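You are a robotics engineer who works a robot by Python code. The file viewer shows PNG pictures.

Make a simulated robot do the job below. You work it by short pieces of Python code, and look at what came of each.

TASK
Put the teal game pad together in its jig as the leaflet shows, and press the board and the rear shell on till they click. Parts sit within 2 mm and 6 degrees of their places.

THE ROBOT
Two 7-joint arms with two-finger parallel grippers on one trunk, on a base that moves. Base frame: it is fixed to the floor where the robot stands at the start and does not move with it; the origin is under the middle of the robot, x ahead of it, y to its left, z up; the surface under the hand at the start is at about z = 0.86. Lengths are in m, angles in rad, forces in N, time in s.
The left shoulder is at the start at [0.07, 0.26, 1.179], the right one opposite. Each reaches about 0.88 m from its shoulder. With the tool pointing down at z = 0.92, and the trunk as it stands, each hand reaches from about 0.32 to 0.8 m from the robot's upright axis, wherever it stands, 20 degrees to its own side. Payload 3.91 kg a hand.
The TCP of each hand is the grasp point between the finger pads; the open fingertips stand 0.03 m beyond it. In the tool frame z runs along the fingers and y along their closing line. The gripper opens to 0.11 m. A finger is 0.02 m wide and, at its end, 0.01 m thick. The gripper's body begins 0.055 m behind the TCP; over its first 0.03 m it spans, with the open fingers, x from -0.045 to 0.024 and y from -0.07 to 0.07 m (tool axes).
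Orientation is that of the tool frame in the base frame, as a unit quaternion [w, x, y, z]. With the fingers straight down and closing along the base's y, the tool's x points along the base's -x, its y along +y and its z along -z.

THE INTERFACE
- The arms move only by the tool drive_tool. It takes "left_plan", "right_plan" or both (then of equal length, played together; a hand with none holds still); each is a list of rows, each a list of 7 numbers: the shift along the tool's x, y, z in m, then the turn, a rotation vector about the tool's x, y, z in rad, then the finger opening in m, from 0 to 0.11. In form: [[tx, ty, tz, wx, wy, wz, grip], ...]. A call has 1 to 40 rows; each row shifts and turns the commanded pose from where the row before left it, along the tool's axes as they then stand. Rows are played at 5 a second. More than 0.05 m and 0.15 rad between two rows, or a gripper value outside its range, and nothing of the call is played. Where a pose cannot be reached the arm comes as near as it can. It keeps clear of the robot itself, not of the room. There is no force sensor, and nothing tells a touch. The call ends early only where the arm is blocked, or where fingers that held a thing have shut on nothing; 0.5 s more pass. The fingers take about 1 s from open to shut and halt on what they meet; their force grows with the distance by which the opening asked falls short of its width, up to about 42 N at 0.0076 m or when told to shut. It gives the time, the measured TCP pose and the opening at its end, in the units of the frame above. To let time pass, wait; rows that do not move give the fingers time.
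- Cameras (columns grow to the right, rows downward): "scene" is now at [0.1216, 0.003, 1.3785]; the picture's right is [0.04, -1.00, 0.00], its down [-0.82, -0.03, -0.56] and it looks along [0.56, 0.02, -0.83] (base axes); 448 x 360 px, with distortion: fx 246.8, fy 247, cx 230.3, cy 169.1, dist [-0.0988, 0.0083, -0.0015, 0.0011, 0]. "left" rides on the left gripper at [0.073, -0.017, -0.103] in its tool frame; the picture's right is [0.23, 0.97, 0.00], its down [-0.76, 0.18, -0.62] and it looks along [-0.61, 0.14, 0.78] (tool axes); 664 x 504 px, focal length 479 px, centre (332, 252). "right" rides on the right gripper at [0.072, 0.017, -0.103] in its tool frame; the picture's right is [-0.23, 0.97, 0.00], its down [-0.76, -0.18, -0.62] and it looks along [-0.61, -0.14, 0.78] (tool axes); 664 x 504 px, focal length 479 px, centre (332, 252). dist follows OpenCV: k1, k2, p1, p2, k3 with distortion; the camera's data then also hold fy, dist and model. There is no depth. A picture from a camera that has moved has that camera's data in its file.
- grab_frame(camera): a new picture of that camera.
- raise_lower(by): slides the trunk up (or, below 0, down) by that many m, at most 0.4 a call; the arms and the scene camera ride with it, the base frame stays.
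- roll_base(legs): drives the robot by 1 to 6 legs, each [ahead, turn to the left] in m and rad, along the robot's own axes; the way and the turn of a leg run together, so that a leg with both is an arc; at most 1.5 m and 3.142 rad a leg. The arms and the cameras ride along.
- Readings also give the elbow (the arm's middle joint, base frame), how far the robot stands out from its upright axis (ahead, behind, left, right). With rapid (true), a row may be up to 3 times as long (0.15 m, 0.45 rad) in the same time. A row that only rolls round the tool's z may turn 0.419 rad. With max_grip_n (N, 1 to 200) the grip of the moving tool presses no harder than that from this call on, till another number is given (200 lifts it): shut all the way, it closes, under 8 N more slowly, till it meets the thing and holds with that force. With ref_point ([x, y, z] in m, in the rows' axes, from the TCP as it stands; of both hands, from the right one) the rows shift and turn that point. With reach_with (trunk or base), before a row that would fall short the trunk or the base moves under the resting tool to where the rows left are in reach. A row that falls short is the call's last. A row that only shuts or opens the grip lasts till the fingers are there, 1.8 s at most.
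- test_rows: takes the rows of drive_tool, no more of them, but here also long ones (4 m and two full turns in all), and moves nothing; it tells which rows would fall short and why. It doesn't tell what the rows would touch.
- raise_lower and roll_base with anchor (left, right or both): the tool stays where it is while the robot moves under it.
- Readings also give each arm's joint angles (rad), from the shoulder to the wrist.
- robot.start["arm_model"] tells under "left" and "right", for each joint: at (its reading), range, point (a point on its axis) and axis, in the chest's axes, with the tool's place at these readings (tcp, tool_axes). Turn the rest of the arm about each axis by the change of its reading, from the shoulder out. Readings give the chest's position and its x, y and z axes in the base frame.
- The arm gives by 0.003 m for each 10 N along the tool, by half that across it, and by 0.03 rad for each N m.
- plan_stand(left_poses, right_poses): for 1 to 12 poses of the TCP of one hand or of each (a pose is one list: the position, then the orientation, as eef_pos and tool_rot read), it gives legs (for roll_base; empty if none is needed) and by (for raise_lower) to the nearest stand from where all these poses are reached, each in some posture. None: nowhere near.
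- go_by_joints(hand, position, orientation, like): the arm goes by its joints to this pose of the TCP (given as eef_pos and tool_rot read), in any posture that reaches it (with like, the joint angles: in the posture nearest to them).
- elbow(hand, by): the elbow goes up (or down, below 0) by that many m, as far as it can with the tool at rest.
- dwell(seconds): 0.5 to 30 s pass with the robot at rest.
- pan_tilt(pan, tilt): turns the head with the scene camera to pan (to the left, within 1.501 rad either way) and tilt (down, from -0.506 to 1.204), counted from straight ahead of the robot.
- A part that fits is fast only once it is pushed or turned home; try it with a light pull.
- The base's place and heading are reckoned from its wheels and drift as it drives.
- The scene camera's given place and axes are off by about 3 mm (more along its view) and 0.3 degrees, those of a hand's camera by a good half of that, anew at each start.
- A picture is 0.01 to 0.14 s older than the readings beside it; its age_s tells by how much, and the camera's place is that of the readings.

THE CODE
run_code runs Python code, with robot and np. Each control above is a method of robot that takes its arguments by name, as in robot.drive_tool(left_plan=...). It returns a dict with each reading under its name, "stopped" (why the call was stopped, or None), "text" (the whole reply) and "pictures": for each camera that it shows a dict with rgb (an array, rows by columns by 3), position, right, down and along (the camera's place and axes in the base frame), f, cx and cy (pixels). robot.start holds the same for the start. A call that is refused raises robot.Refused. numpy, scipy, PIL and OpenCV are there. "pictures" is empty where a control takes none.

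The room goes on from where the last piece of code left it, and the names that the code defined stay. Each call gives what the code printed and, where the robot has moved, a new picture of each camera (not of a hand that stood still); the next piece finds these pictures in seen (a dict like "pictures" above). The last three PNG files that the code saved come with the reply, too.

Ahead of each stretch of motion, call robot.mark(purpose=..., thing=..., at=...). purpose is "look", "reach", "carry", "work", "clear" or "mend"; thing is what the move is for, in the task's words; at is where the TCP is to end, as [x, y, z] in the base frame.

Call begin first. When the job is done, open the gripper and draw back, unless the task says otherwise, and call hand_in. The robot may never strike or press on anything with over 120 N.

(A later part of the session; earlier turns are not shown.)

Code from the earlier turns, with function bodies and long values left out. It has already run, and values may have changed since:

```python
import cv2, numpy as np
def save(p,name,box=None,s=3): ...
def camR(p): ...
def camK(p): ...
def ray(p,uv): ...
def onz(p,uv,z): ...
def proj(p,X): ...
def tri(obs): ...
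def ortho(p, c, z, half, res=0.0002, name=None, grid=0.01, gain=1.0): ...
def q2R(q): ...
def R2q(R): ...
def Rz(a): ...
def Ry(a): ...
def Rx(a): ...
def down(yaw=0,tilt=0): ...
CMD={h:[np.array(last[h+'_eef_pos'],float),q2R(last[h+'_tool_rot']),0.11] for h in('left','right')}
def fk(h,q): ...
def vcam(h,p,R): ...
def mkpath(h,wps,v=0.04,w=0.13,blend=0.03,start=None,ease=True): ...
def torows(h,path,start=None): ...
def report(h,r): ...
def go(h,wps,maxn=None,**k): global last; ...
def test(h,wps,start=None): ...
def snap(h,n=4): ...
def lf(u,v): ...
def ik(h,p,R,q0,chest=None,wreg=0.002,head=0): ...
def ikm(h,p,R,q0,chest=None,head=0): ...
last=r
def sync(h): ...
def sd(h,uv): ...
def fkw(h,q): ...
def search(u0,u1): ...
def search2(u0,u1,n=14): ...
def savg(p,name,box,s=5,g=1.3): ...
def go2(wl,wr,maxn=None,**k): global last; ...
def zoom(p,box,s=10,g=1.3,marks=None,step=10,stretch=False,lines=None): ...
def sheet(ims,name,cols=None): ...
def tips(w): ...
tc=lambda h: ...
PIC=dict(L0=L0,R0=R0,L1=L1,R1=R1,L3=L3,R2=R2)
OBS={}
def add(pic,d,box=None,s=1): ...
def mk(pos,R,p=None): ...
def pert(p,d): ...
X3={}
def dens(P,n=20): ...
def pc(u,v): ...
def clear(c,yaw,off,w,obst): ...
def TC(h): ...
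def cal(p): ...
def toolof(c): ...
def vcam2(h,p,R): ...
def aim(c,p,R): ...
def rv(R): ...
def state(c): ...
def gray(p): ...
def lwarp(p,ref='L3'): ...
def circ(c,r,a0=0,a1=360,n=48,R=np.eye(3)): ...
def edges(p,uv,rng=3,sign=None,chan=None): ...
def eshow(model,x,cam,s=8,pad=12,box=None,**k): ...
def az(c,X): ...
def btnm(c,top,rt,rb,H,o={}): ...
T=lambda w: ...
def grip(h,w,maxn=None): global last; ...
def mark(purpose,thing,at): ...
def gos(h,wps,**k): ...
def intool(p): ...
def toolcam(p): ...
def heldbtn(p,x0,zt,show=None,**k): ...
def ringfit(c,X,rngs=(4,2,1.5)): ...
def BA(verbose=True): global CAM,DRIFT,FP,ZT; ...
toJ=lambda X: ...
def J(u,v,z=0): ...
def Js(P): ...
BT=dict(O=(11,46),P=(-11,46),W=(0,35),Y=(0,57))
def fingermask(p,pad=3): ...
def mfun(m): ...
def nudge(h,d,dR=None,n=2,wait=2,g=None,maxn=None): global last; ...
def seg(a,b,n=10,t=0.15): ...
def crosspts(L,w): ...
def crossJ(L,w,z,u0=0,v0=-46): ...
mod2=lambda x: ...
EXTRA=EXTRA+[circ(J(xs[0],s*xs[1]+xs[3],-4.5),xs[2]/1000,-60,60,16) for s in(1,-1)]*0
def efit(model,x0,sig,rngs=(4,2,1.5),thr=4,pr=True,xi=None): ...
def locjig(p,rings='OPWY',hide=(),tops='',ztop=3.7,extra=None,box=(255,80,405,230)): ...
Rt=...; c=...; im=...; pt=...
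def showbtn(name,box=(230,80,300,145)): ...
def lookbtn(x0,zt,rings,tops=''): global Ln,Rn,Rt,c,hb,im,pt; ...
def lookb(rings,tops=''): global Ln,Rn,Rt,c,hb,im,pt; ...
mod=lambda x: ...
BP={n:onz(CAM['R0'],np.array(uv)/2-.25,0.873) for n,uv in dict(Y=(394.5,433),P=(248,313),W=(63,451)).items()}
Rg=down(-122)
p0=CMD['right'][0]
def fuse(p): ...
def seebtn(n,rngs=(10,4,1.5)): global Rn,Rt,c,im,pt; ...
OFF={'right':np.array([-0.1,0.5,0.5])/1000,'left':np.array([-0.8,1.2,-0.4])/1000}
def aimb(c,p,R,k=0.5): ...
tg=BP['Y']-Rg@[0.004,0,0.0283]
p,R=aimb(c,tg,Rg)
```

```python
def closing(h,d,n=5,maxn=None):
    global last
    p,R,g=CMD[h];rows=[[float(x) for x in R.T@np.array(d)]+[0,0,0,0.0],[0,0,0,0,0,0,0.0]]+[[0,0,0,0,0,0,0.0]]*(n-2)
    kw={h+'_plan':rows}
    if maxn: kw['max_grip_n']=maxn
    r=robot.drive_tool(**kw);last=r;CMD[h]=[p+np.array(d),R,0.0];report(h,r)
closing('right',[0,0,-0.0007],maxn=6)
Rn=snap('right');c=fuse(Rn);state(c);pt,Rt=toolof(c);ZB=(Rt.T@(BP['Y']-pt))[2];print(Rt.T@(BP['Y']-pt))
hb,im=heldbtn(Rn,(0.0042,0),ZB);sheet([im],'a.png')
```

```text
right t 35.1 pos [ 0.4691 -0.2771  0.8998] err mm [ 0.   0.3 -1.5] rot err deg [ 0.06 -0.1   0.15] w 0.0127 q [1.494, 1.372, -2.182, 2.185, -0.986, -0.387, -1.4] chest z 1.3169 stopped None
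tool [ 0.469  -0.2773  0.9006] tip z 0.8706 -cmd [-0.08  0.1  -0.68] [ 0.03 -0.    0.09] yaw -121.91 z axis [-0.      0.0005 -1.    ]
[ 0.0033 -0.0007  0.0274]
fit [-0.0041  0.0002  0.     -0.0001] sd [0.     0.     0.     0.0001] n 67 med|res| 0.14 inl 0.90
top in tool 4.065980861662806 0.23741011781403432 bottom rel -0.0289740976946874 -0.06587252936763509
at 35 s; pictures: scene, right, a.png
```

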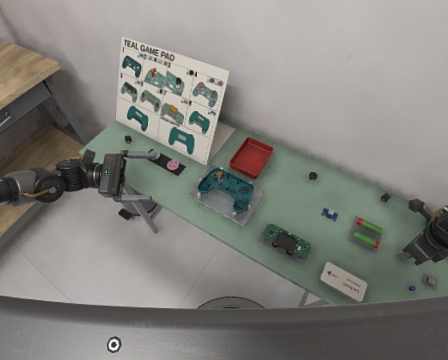

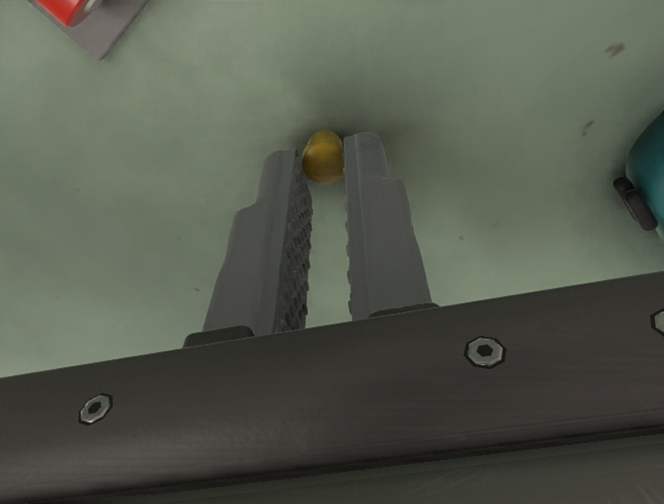

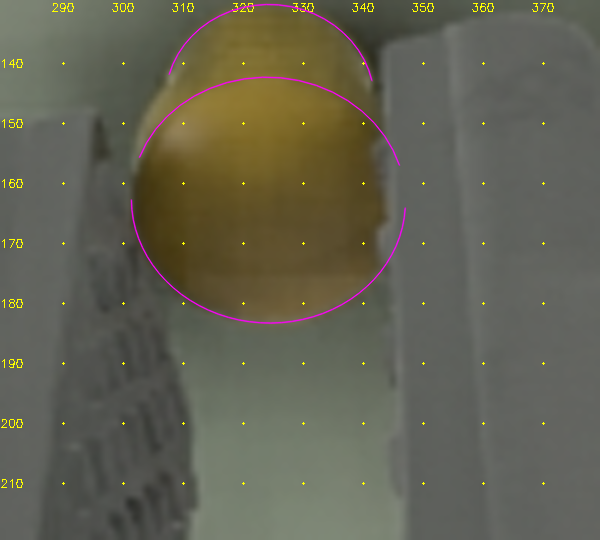

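```python
HB=hb.copy();Rg=down(-122);tg=J(0,57,16)-Rg@[HB[0],HB[1],FP[2]]-np.array([-0.6,1.0,1.1])/1000
mark("carry","yellow button",tg-[0,0,0.006])
r=gos('right',[(CMD['right'][0]+[0,0,0.07],None,None,0.025),(tg+[0,0,0.045],Rg,None),(tg,Rg,None,0.015)])
lookbtn((0.0041,0),ZB,'PWY');showbtn('a.png')
```

```text
every row is in reach
right t 39.7 pos [0.4522 0.2906 0.9339] err mm [-0.5  1.5  2.4] rot err deg [0.   0.   0.05] w 0.0127 q [1.52, -0.225, -2.026, 1.075, -1.152, 0.161, -0.752] chest z 1.3202 stopped None
warp 157 355 [0.7902 0.0573]
fit [-0.004   0.0002 -0.     -0.0001] sd [0.     0.     0.     0.0001] n 61 med|res| 0.16 inl 0.87
top in tool 3.974859203020935 0.15741845145810926 bottom rel 0.041959338998782306 -0.07683949482444684
fit [-0.     -0.0003 -0.0007  0.0012  0.0003  0.0037] sd [0.     0.0001 0.0001 0.0007 0.0007 0.0005] n 123 med|res| 0.19 inl 0.91
tool [0.4519 0.2903 0.9344] tip z 0.9044 -cmd [-0.82  1.22  2.88] [0.04 0.09 0.24] yaw -121.76 z axis [-0.0016  0.0006 -1.    ]
bottom in J [-0.401  57.257   9.3758] tips z 17.77858804434118
at 40 s; pictures: scene, right, a.png
```

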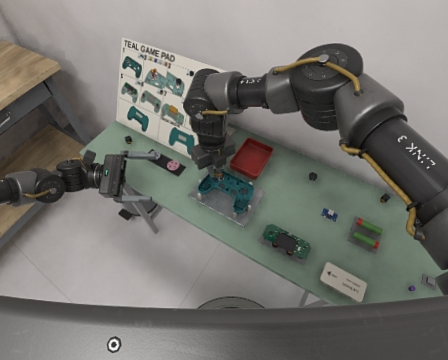

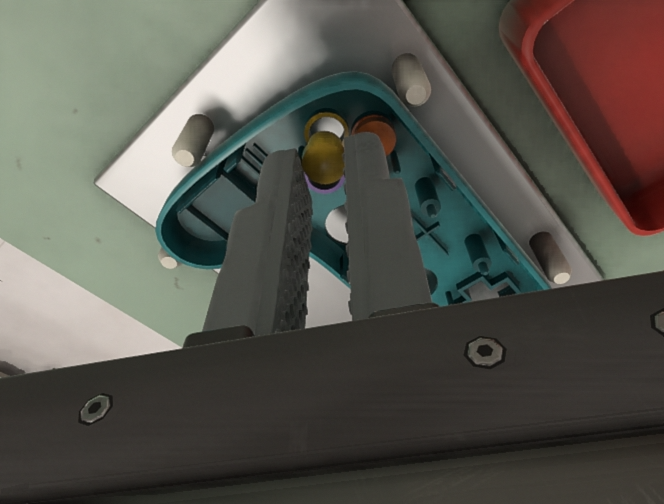

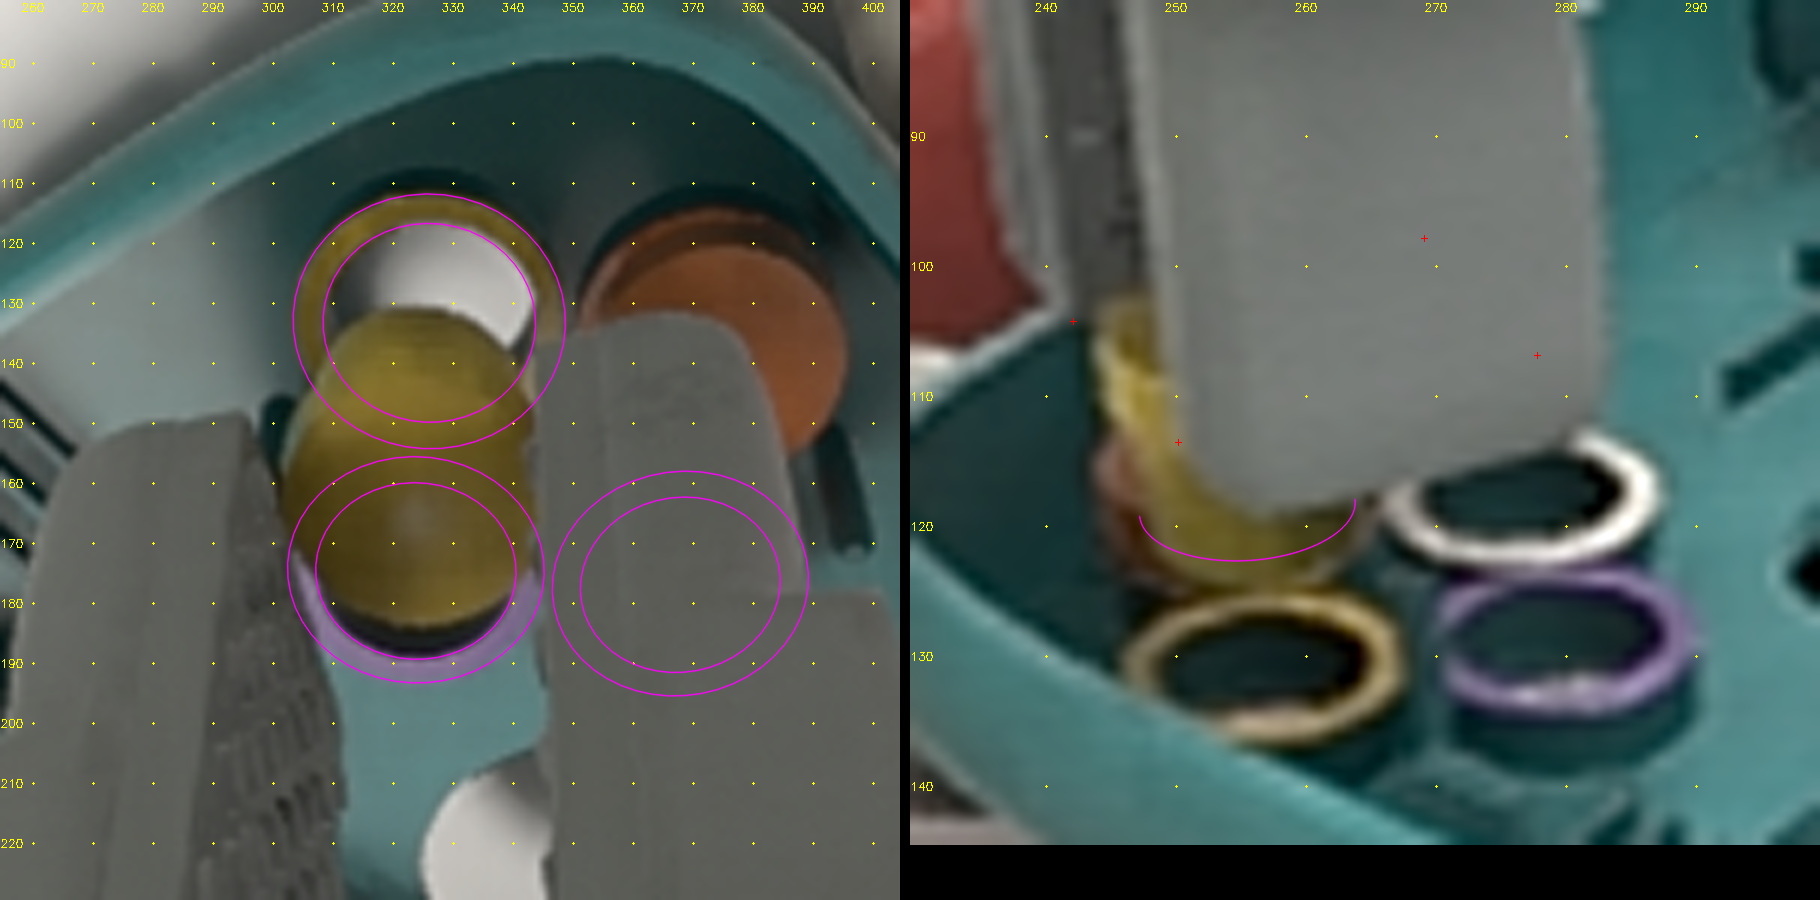

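```python
def fitc(c,X,r,rngs=(4,2,1.5),o={},fix=False):
    mod=lambda x:[(c,circ([x[0],x[1],X[2]],x[2],n=32),o)]
    x=efit(mod,[X[0],X[1],r],[.002,.002,.00002 if fix else .0003],rngs=rngs,pr=False,thr=2.5);return np.r_[x[:2],X[2]],x[2]
PIC['R8']=Rn;c8=c
PEG=['pegFL','pegFR','pegL','pegR','pegNL','pegNR']
for k,cc,ns in [('R8',c8,['pegFL','pegFR','pegL']),('R5',CAM['R5'],['pegFR'])]:
    for n in ns:
        X,r_=fitc(cc,X3[n],0.0029,(3,1.5));OBS[(k,n)]=proj(cc,X);print(k,n,toJ(X),r_,OBS[(k,n)])
OBS[('R8','rY')]=proj(c8,J(0,57));OBS[('R8','rP')]=proj(c8,J(-11,46));OBS[('R8','pinBF')]=np.array([396.8,171.8])
sheet([zoom(Rn,(85,105,225,275),s=6,marks=proj(c8,[X3[n] for n in X3])),zoom(Rn,(385,165,585,310),s=5,marks=proj(c8,[X3[n] for n in X3]))],'a.png')
```

```text
R8 pegFL [30.5812 49.7639  5.4436] 0.0031752399207716215 [416.7409  95.4456]
R8 pegFR [ 30.5687 -50.1755   4.5722] 0.0030487884359214723 [561.3514 277.8699]
R8 pegL [-39.3959  83.5544   4.8825] 0.0030391929094947374 [184.1392 157.8599]
R5 pegFR [ 30.5832 -50.2102   4.5722] 0.003048385085297305 [ 95.3723 204.6618]
at 40 s; pictures: a.png
```

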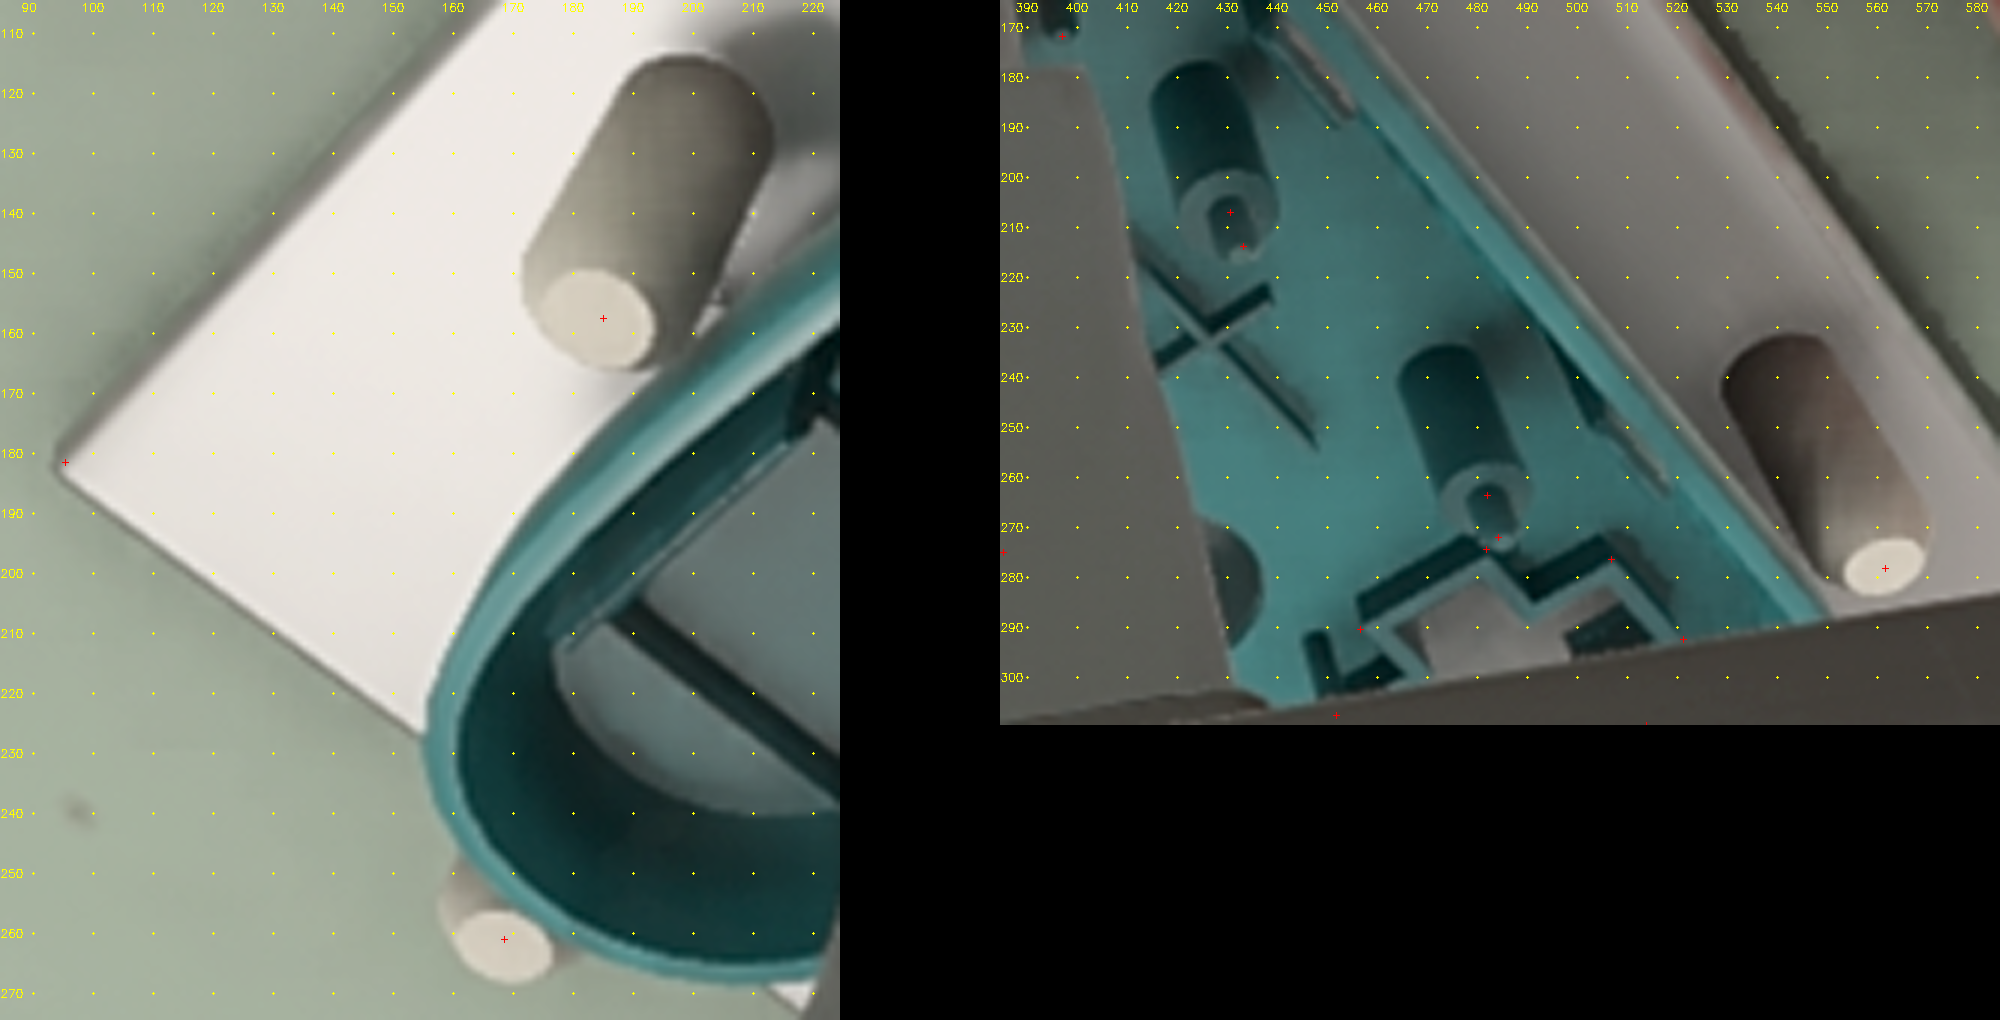

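```python
add('R8',dict(pegNL=(168.2,262.2),t_A=(97.3,239.5),plNL=(95.5,181.8),postL=(430.5,207),postR=(482.2,263.5),postLt=(433,215.3),postRt=(485,273.3),cLN=(456.2,290),cLF=(481.5,275.7),cFL=(507,276.5)))
PEGJ=dict(pegFL=(30.6,49.8,4.9),pegFR=(30.6,-50.15,4.7),pegL=(-39.4,83.5,4.8),pegR=(-39.3,-83.5,4.8),pegNL=(-80.3,59.9,4.8),pegNR=(-80.2,-60,4.8))
EXTRA=EXTRA+[circ(J(*v),0.00305,n=24) for v in PEGJ.values()]
OFFJ=np.array([-0.6,1.0,1.1])/1000
def toward(X,ztip,k=0.5):
    d=X-(pt+Rt@hb);d[2]=J(0,0,ztip)[2]-(pt+Rt@[0,0,FP[2]])[2]
    d+=(1-k)*(pt-CMD['right'][0]-OFFJ);print('d',d*1000);return d
HB=hb.copy()
nudge('right',toward(J(0,57),10.3,0.4),n=3,wait=1)
lookb('PWY');showbtn('a.png')
```

```text
d [ 0.2522 -0.1501 -6.4115]
right t 40.6 pos [0.4522 0.2899 0.9266] err mm [-0.7  1.   1.5] rot err deg [0.   0.   0.15] w 0.0127 q [1.506, -0.23, -2.035, 1.061, -1.143, 0.157, -0.759] chest z 1.3202 stopped None
warp 175 355 [0.6832 0.1197]
fit [-0.     -0.0001  0.0001  0.0009 -0.0004  0.0011] sd [0.     0.     0.0001 0.0006 0.0006 0.0005] n 142 med|res| 0.24 inl 0.87
tool [0.4518 0.2901 0.9272] tip z 0.8972 -cmd [-1.09  1.11  2.14] [0.01 0.06 0.15] yaw -121.85 z axis [-0.001   0.0001 -1.    ]
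bottom in J [-0.373  56.9808  2.2219] tips z 10.625083240367372
at 41 s; pictures: scene, right, a.png
```

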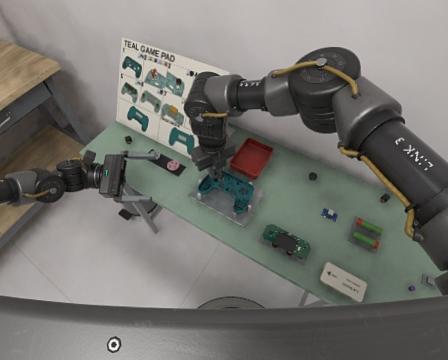

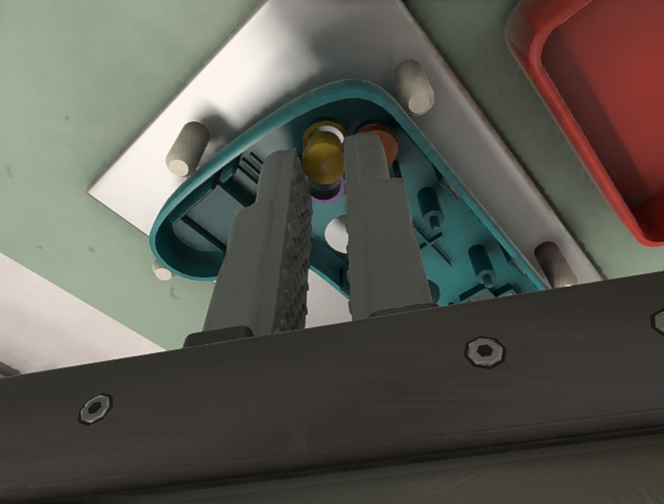

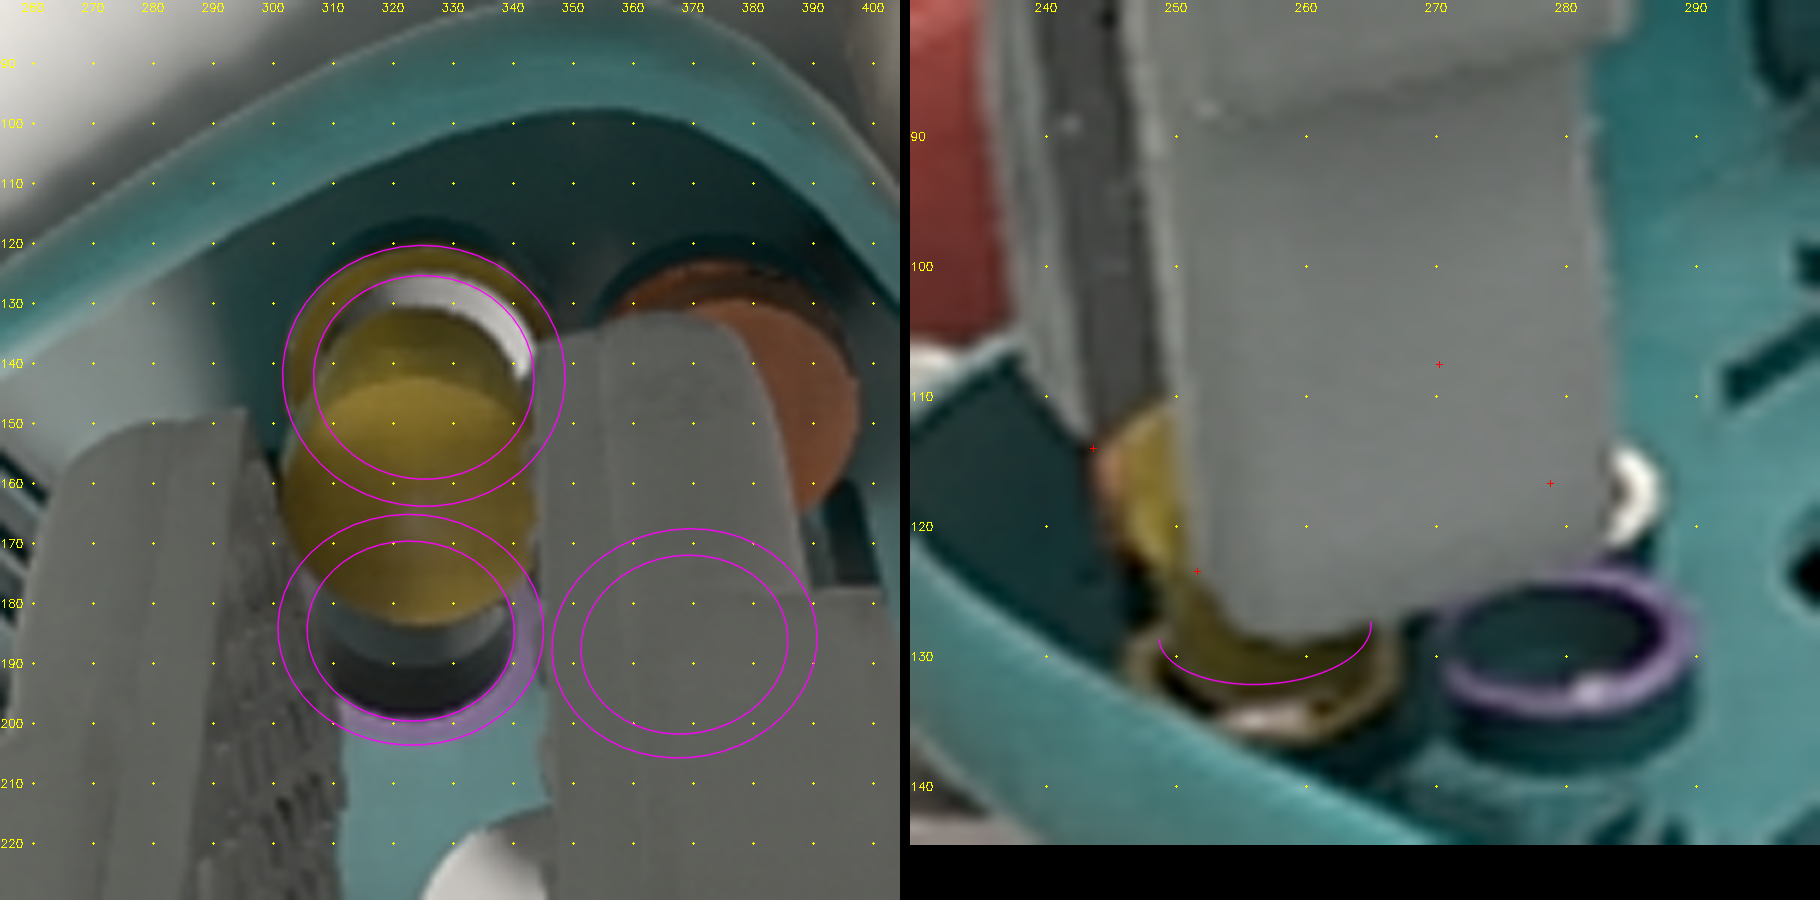

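```python
nudge('right',[0.0002,0,-0.0008],n=1,wait=0)
lookb('PWY');e=toJ(pt+Rt@hb)[:2]-BT['Y']
if np.linalg.norm(e)<0.6:
    mark("clear","yellow button",CMD['right'][0]);grip('right',0.017);lookb('PW')
showbtn('a.png')
```

```text
right t 41.1 pos [0.4524 0.2906 0.925 ] err mm [-0.7  1.7  0.7] rot err deg [ 0.06 -0.1   0.15] w 0.0127 q [1.504, -0.232, -2.035, 1.058, -1.143, 0.157, -0.761] chest z 1.3202 stopped None
warp 137 355 [0.6215 0.0719]
fit [-0.001   0.0011 -0.0004  0.0007 -0.0009  0.0005] sd [0.     0.     0.0001 0.0007 0.0006 0.0005] n 134 med|res| 0.28 inl 0.84
tool [0.4517 0.2902 0.926 ] tip z 0.8960 -cmd [-1.47  1.26  1.7 ] [-0.01 -0.01  0.04] yaw -121.96 z axis [ 0.0002 -0.0002 -1.    ]
bottom in J [-0.5115 57.104   0.9873] tips z 9.389030957431267
right t 41.8 pos [0.4522 0.2904 0.9246] err mm [-0.9  1.5  0.3] rot err deg [ 0.06 -0.1   0.15] w 0.017 q [1.504, -0.229, -2.035, 1.063, -1.143, 0.154, -0.759] chest z 1.3202 stopped None
warp 176 355 [0.8177 0.1266]
fit [ 0.0005 -0.0012  0.0003  0.001   0.0001  0.0004] sd [0.     0.     0.0001 0.0007 0.0006 0.0005] n 131 med|res| 0.21 inl 0.82
tool [0.452  0.2897 0.9264] tip z 0.8964 -cmd [-1.16  0.73  2.14] [-0.02  0.02  0.04] yaw -121.96 z axis [-0.0003 -0.0004 -1.    ]
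bottom in J [-0.1871 56.5922  1.4264] tips z 9.829622133194382
at 42 s; pictures: scene, right, a.png
```

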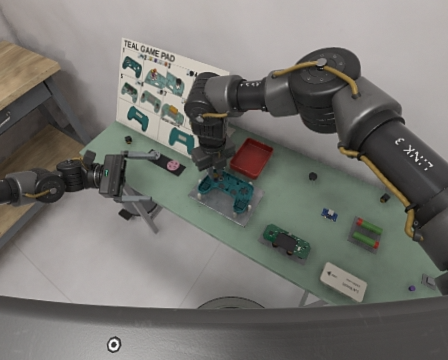

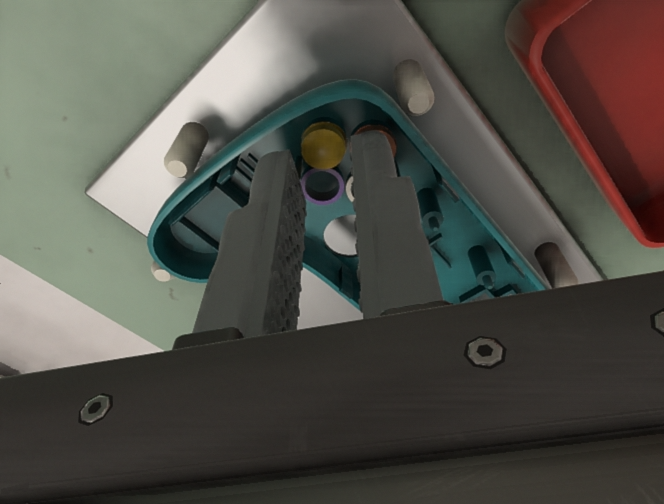

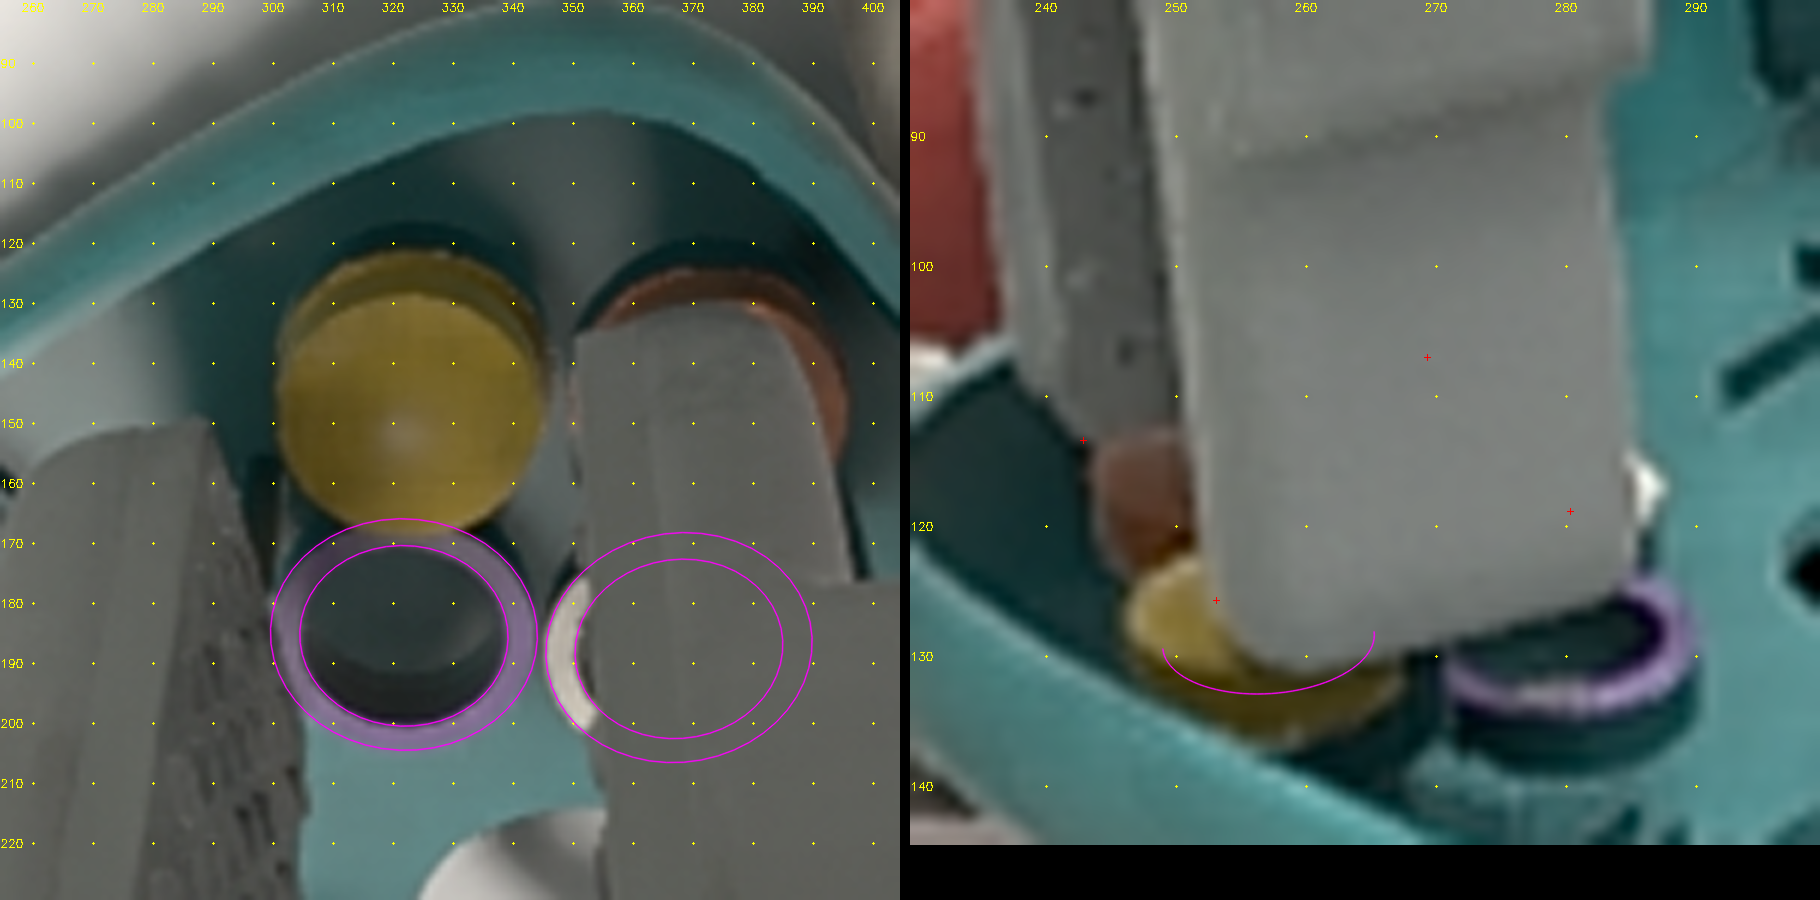

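```python
Rg=down(-109);tg=BP['P']+[0,0,0.055]-Rg@[0.001,0,0]
p0=CMD['right'][0]
mark("reach","purple button",tg-[0,0,0.028])
r=gos('right',[(p0+[0,0,0.05],None,None,0.025),(np.r_[tg[:2]+[0,0.02],0.975],Rg,0.03),(tg,Rg,0.03,0.02)])
seebtn('P');Ln=lwarp(snap('left'));sheet([im,zoom(Ln,(230,85,300,150),s=13)],'a.png')
```

```text
right hand would fall short: row 2, 3 (row 2: joint 3, 4 at its end (1 is at the shoulder); short by 0.173 m and 0.07 rad; another posture of the arm reaches the last pose; with reach_with the robot looks for a place from which the rows are in reach)
Traceback (most recent call last):
  File "code44", line 5, in <module>
    r=gos('right',[(p0+[0,0,0.05],None,None,0.025),(np.r_[tg[:2]+[0,0.02],0.975],Rg,0.03),(tg,Rg,0.03,0.02)])
  File "code26", line 4, in gos
    assert 'every row' in t['text'],'not in reach'
           ^^^^^^^^^^^^^^^^^^^^^^^^
AssertionError: not in reach
at 42 s; pictures: scene
```

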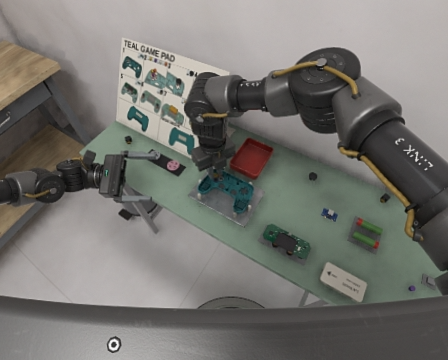

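```python
W=[(p0+[0,0,0.05],None,None,0.025),((0.485,-0.14,0.96),Rg,0.03),((0.44,-0.27,0.945),Rg,0.03),(tg,Rg,0.03,0.03)]
test('right',W+[(tg-[0,0,0.028],Rg,0.03),(tg+[0,0,0.01],Rg,0.03),((0.485,-0.17,0.96),Rg,0.03),(J(-11,46,80),Rg,0.03)])
```

```text
every row is in reach
at 42 s; pictures: scene
```

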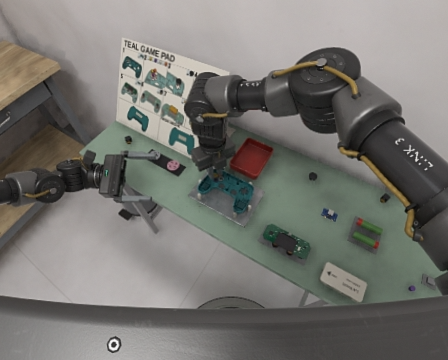

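```python
mark("reach","purple button",tg-[0,0,0.028])
r=gos('right',W,blend=0.05)
seebtn('P');Ln=lwarp(snap('left'));sheet([im,zoom(Ln,(230,85,300,150),s=13)],'a.png');print(r['right_elbow'])
```

```text
every row is in reach
right t 46.4 pos [ 0.3922 -0.3158  0.9284] err mm [-0.3  0.1  0.4] rot err deg [ 0.23 -0.12  0.04] w 0.0288 q [1.468, 1.609, -2.157, 2.419, -1.065, -0.494, -1.649] chest z 1.3186 stopped None
tool [ 0.3911 -0.3156  0.9297] tip z 0.8997 -cmd [-1.32  0.26  1.71] [0.06 0.06 0.05] yaw -108.95 z axis [-0.001  0.001 -1.   ]
fit [ 0.3911 -0.3147  0.0068] sd [0. 0. 0.] n 40 med|res| 0.06 inl 1.00
fit [ 0.3911 -0.3148  0.0068] sd [0. 0. 0.] n 82 med|res| 0.10 inl 0.95
r mm 6.781853059571806 in tool [ 0.7202 -0.2558 56.5075]
warp 183 355 [0.6528 0.2285]
[0.368, -0.5303, 1.2985]
at 46 s; pictures: scene, right, a.png
```

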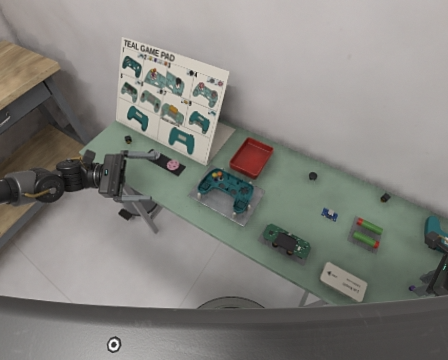

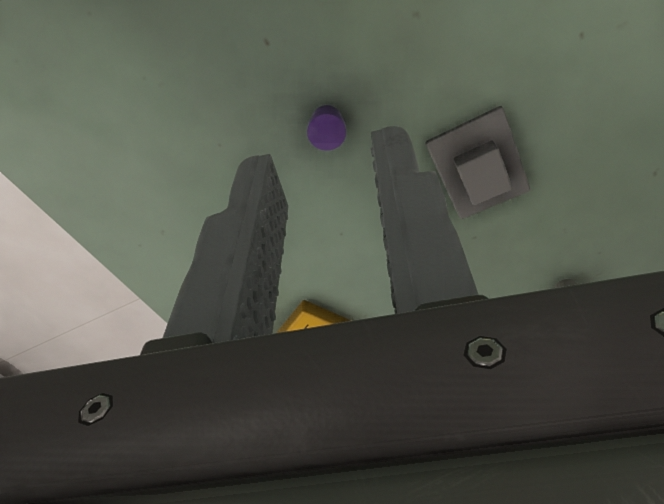

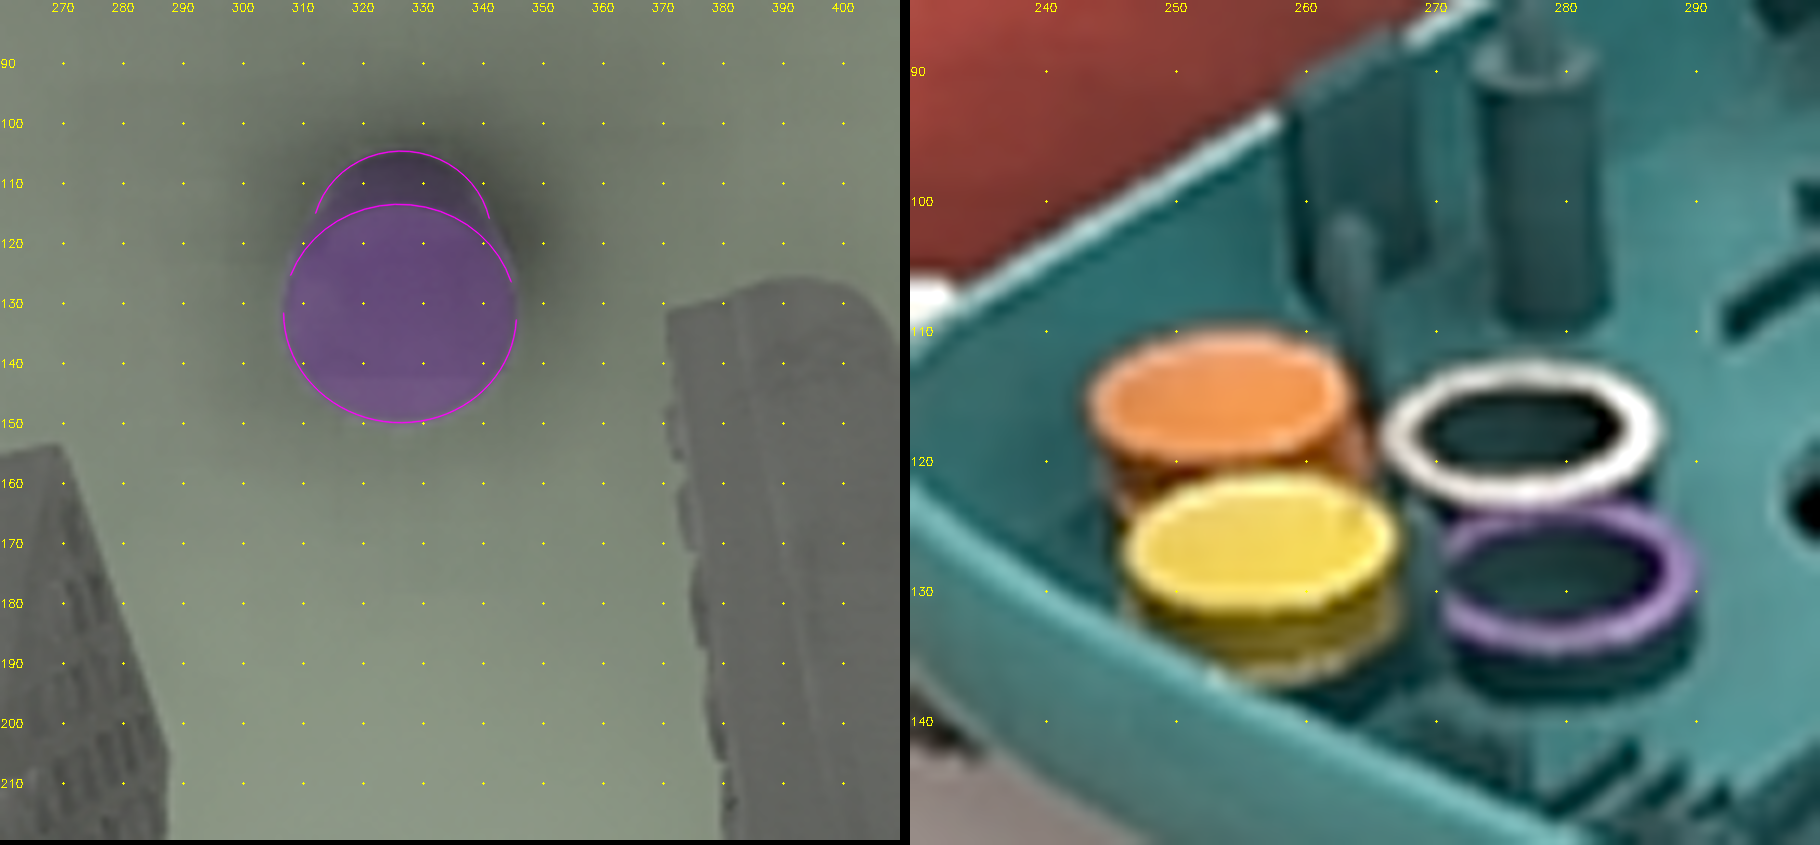

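```python
OFFT=np.array([-0.8,0.0,-0.3])/1000
def pickbtn(n,xo,g):
    global Rn,c,pt,Rt,ZB,hb,im
    tg=BP[n]-Rg@[xo,0,FP[2]-g]
    go('right',[(tg-OFFT,Rg,0.022,0.012)])
    seebtn(n,(5,2));q=Rt.T@(BP[n]-pt)
    assert 0.0252<q[2]<0.0285 and abs(q[1])<0.0015,'adjust'
    grip('right',0.0,6)
    Rn=snap('right');c=fuse(Rn);state(c);pt,Rt=toolof(c);ZB=((Rt.T@(BP[n]-pt))[2]*2+q[2])/3;print(ZB)
    hb,im=heldbtn(Rn,(q[0],0),ZB)
pickbtn('P',0.001,0.003);sheet([im],'a.png')
```

```text
right t 47.6 pos [ 0.3914 -0.3155  0.9014] err mm [-0.2  0.2  0.7] rot err deg [ 0.23 -0.12  0.04] w 0.0236 q [1.391, 1.553, -2.218, 2.347, -0.909, -0.545, -1.721] chest z 1.3186 stopped None
tool [ 0.3917 -0.3144  0.9016] tip z 0.8716 -cmd [0.12 1.33 0.9 ] [0.12 0.   0.07] yaw -108.93 z axis [-0.      0.0021 -1.    ]
fit [ 0.3918 -0.3146  0.0068] sd [0. 0. 0.] n 40 med|res| 0.06 inl 1.00
fit [ 0.3918 -0.3146  0.0068] sd [0. 0. 0.] n 82 med|res| 0.08 inl 0.99
r mm 6.775637875648003 in tool [-0.1564  0.2292 28.4214]
right t 48.7 pos [ 0.3917 -0.3155  0.901 ] err mm [0.1 0.2 0.3] rot err deg [ 0.23 -0.12  0.04] w 0.0125 q [1.389, 1.552, -2.218, 2.346, -0.908, -0.545, -1.723] chest z 1.3186 stopped None
tool [ 0.392  -0.3145  0.9012] tip z 0.8712 -cmd [0.47 1.28 0.5 ] [0.13 0.01 0.06] yaw -108.94 z axis [-0.0002  0.0023 -1.    ]
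0.02815344685319376
fit [ 0.0003  0.0001 -0.     -0.0002] sd [0.     0.     0.     0.0001] n 56 med|res| 0.13 inl 1.00
top in tool -0.3251621076669719 0.09480919488976962 bottom rel 0.029995343476941577 -0.1628249031198443
at 49 s; pictures: scene, right, a.png
```

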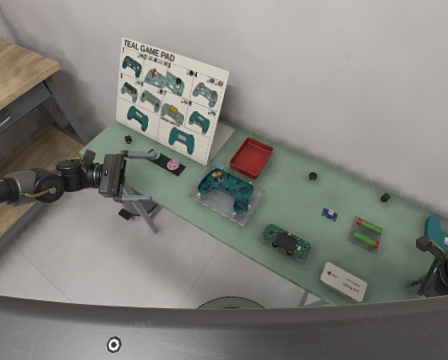

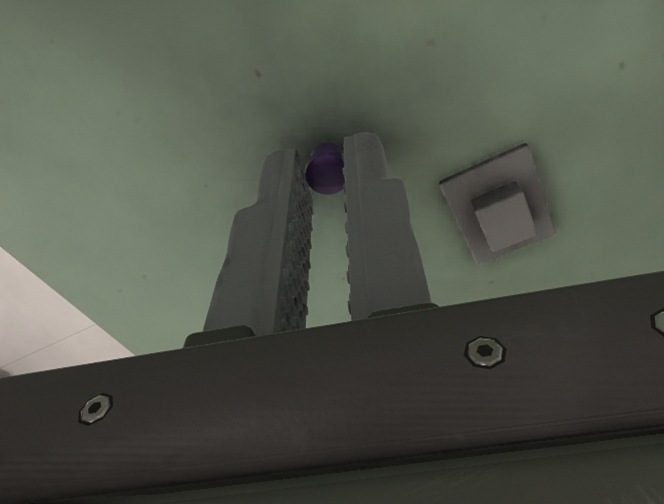

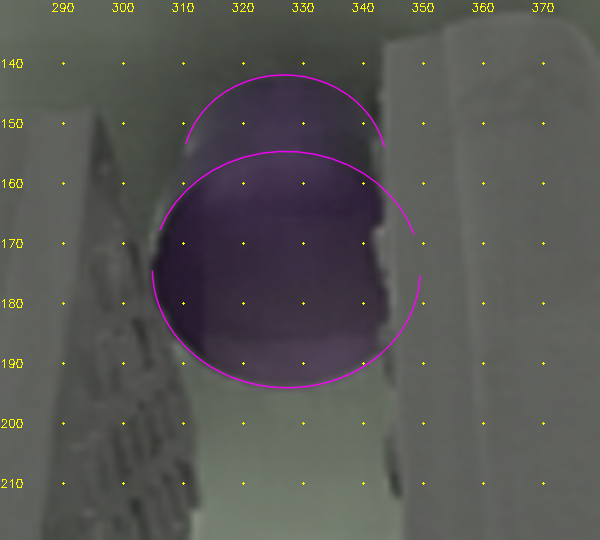

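```python
locjig.__defaults__=('OPWY',(),'',4.3,None,(255,80,405,230))
OFFJ=np.array([-0.9,1.0,1.6])/1000
HB=hb.copy();Rg=down(-108);tg=J(-11,46,15)-Rg@[HB[0],HB[1],FP[2]]-OFFJ
mark("carry","purple button",tg-[0,0,0.007])
r=gos('right',[(CMD['right'][0]+[0,0,0.035],None,None,0.02),((0.485,-0.17,0.965),Rg,None),(tg+[0,0,0.04],Rg,None),(tg,Rg,None,0.015)],blend=0.05)
lookbtn((HB[0],0),ZB,'PW','OY');showbtn('a.png',(240,80,310,145))
```

```text
every row is in reach
right t 53.5 pos [0.4434 0.285  0.9296] err mm [-0.4  2.7 -0.4] rot err deg [ 0.12  0.23 -0.14] w 0.0125 q [1.511, -0.208, -2.014, 1.127, -1.152, 0.127, -0.963] chest z 1.3206 stopped None
warp 146 355 [0.8234 0.1614]
fit [ 0.0002  0.0001 -0.0013  0.0005] sd [0.     0.     0.0001 0.0001] n 58 med|res| 0.18 inl 0.95
top in tool -0.22255301811397996 0.082342946093656 bottom rel 1.3472656494589914 0.4991019814085325
fit [-0.0001 -0.0001 -0.      0.0008  0.0003  0.0009] sd [0.     0.     0.0001 0.0007 0.0006 0.0004] n 131 med|res| 0.29 inl 0.73
tool [0.4433 0.2844 0.9303] tip z 0.9003 -cmd [-0.48  2.03  0.34] [ 0.06  0.22 -0.18] yaw -108.18 z axis [-0.0039  0.0011 -1.    ]
bottom in J [-9.803  48.2859  4.6036] tips z 13.735884651857933
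at 54 s; pictures: scene, right, a.png
```

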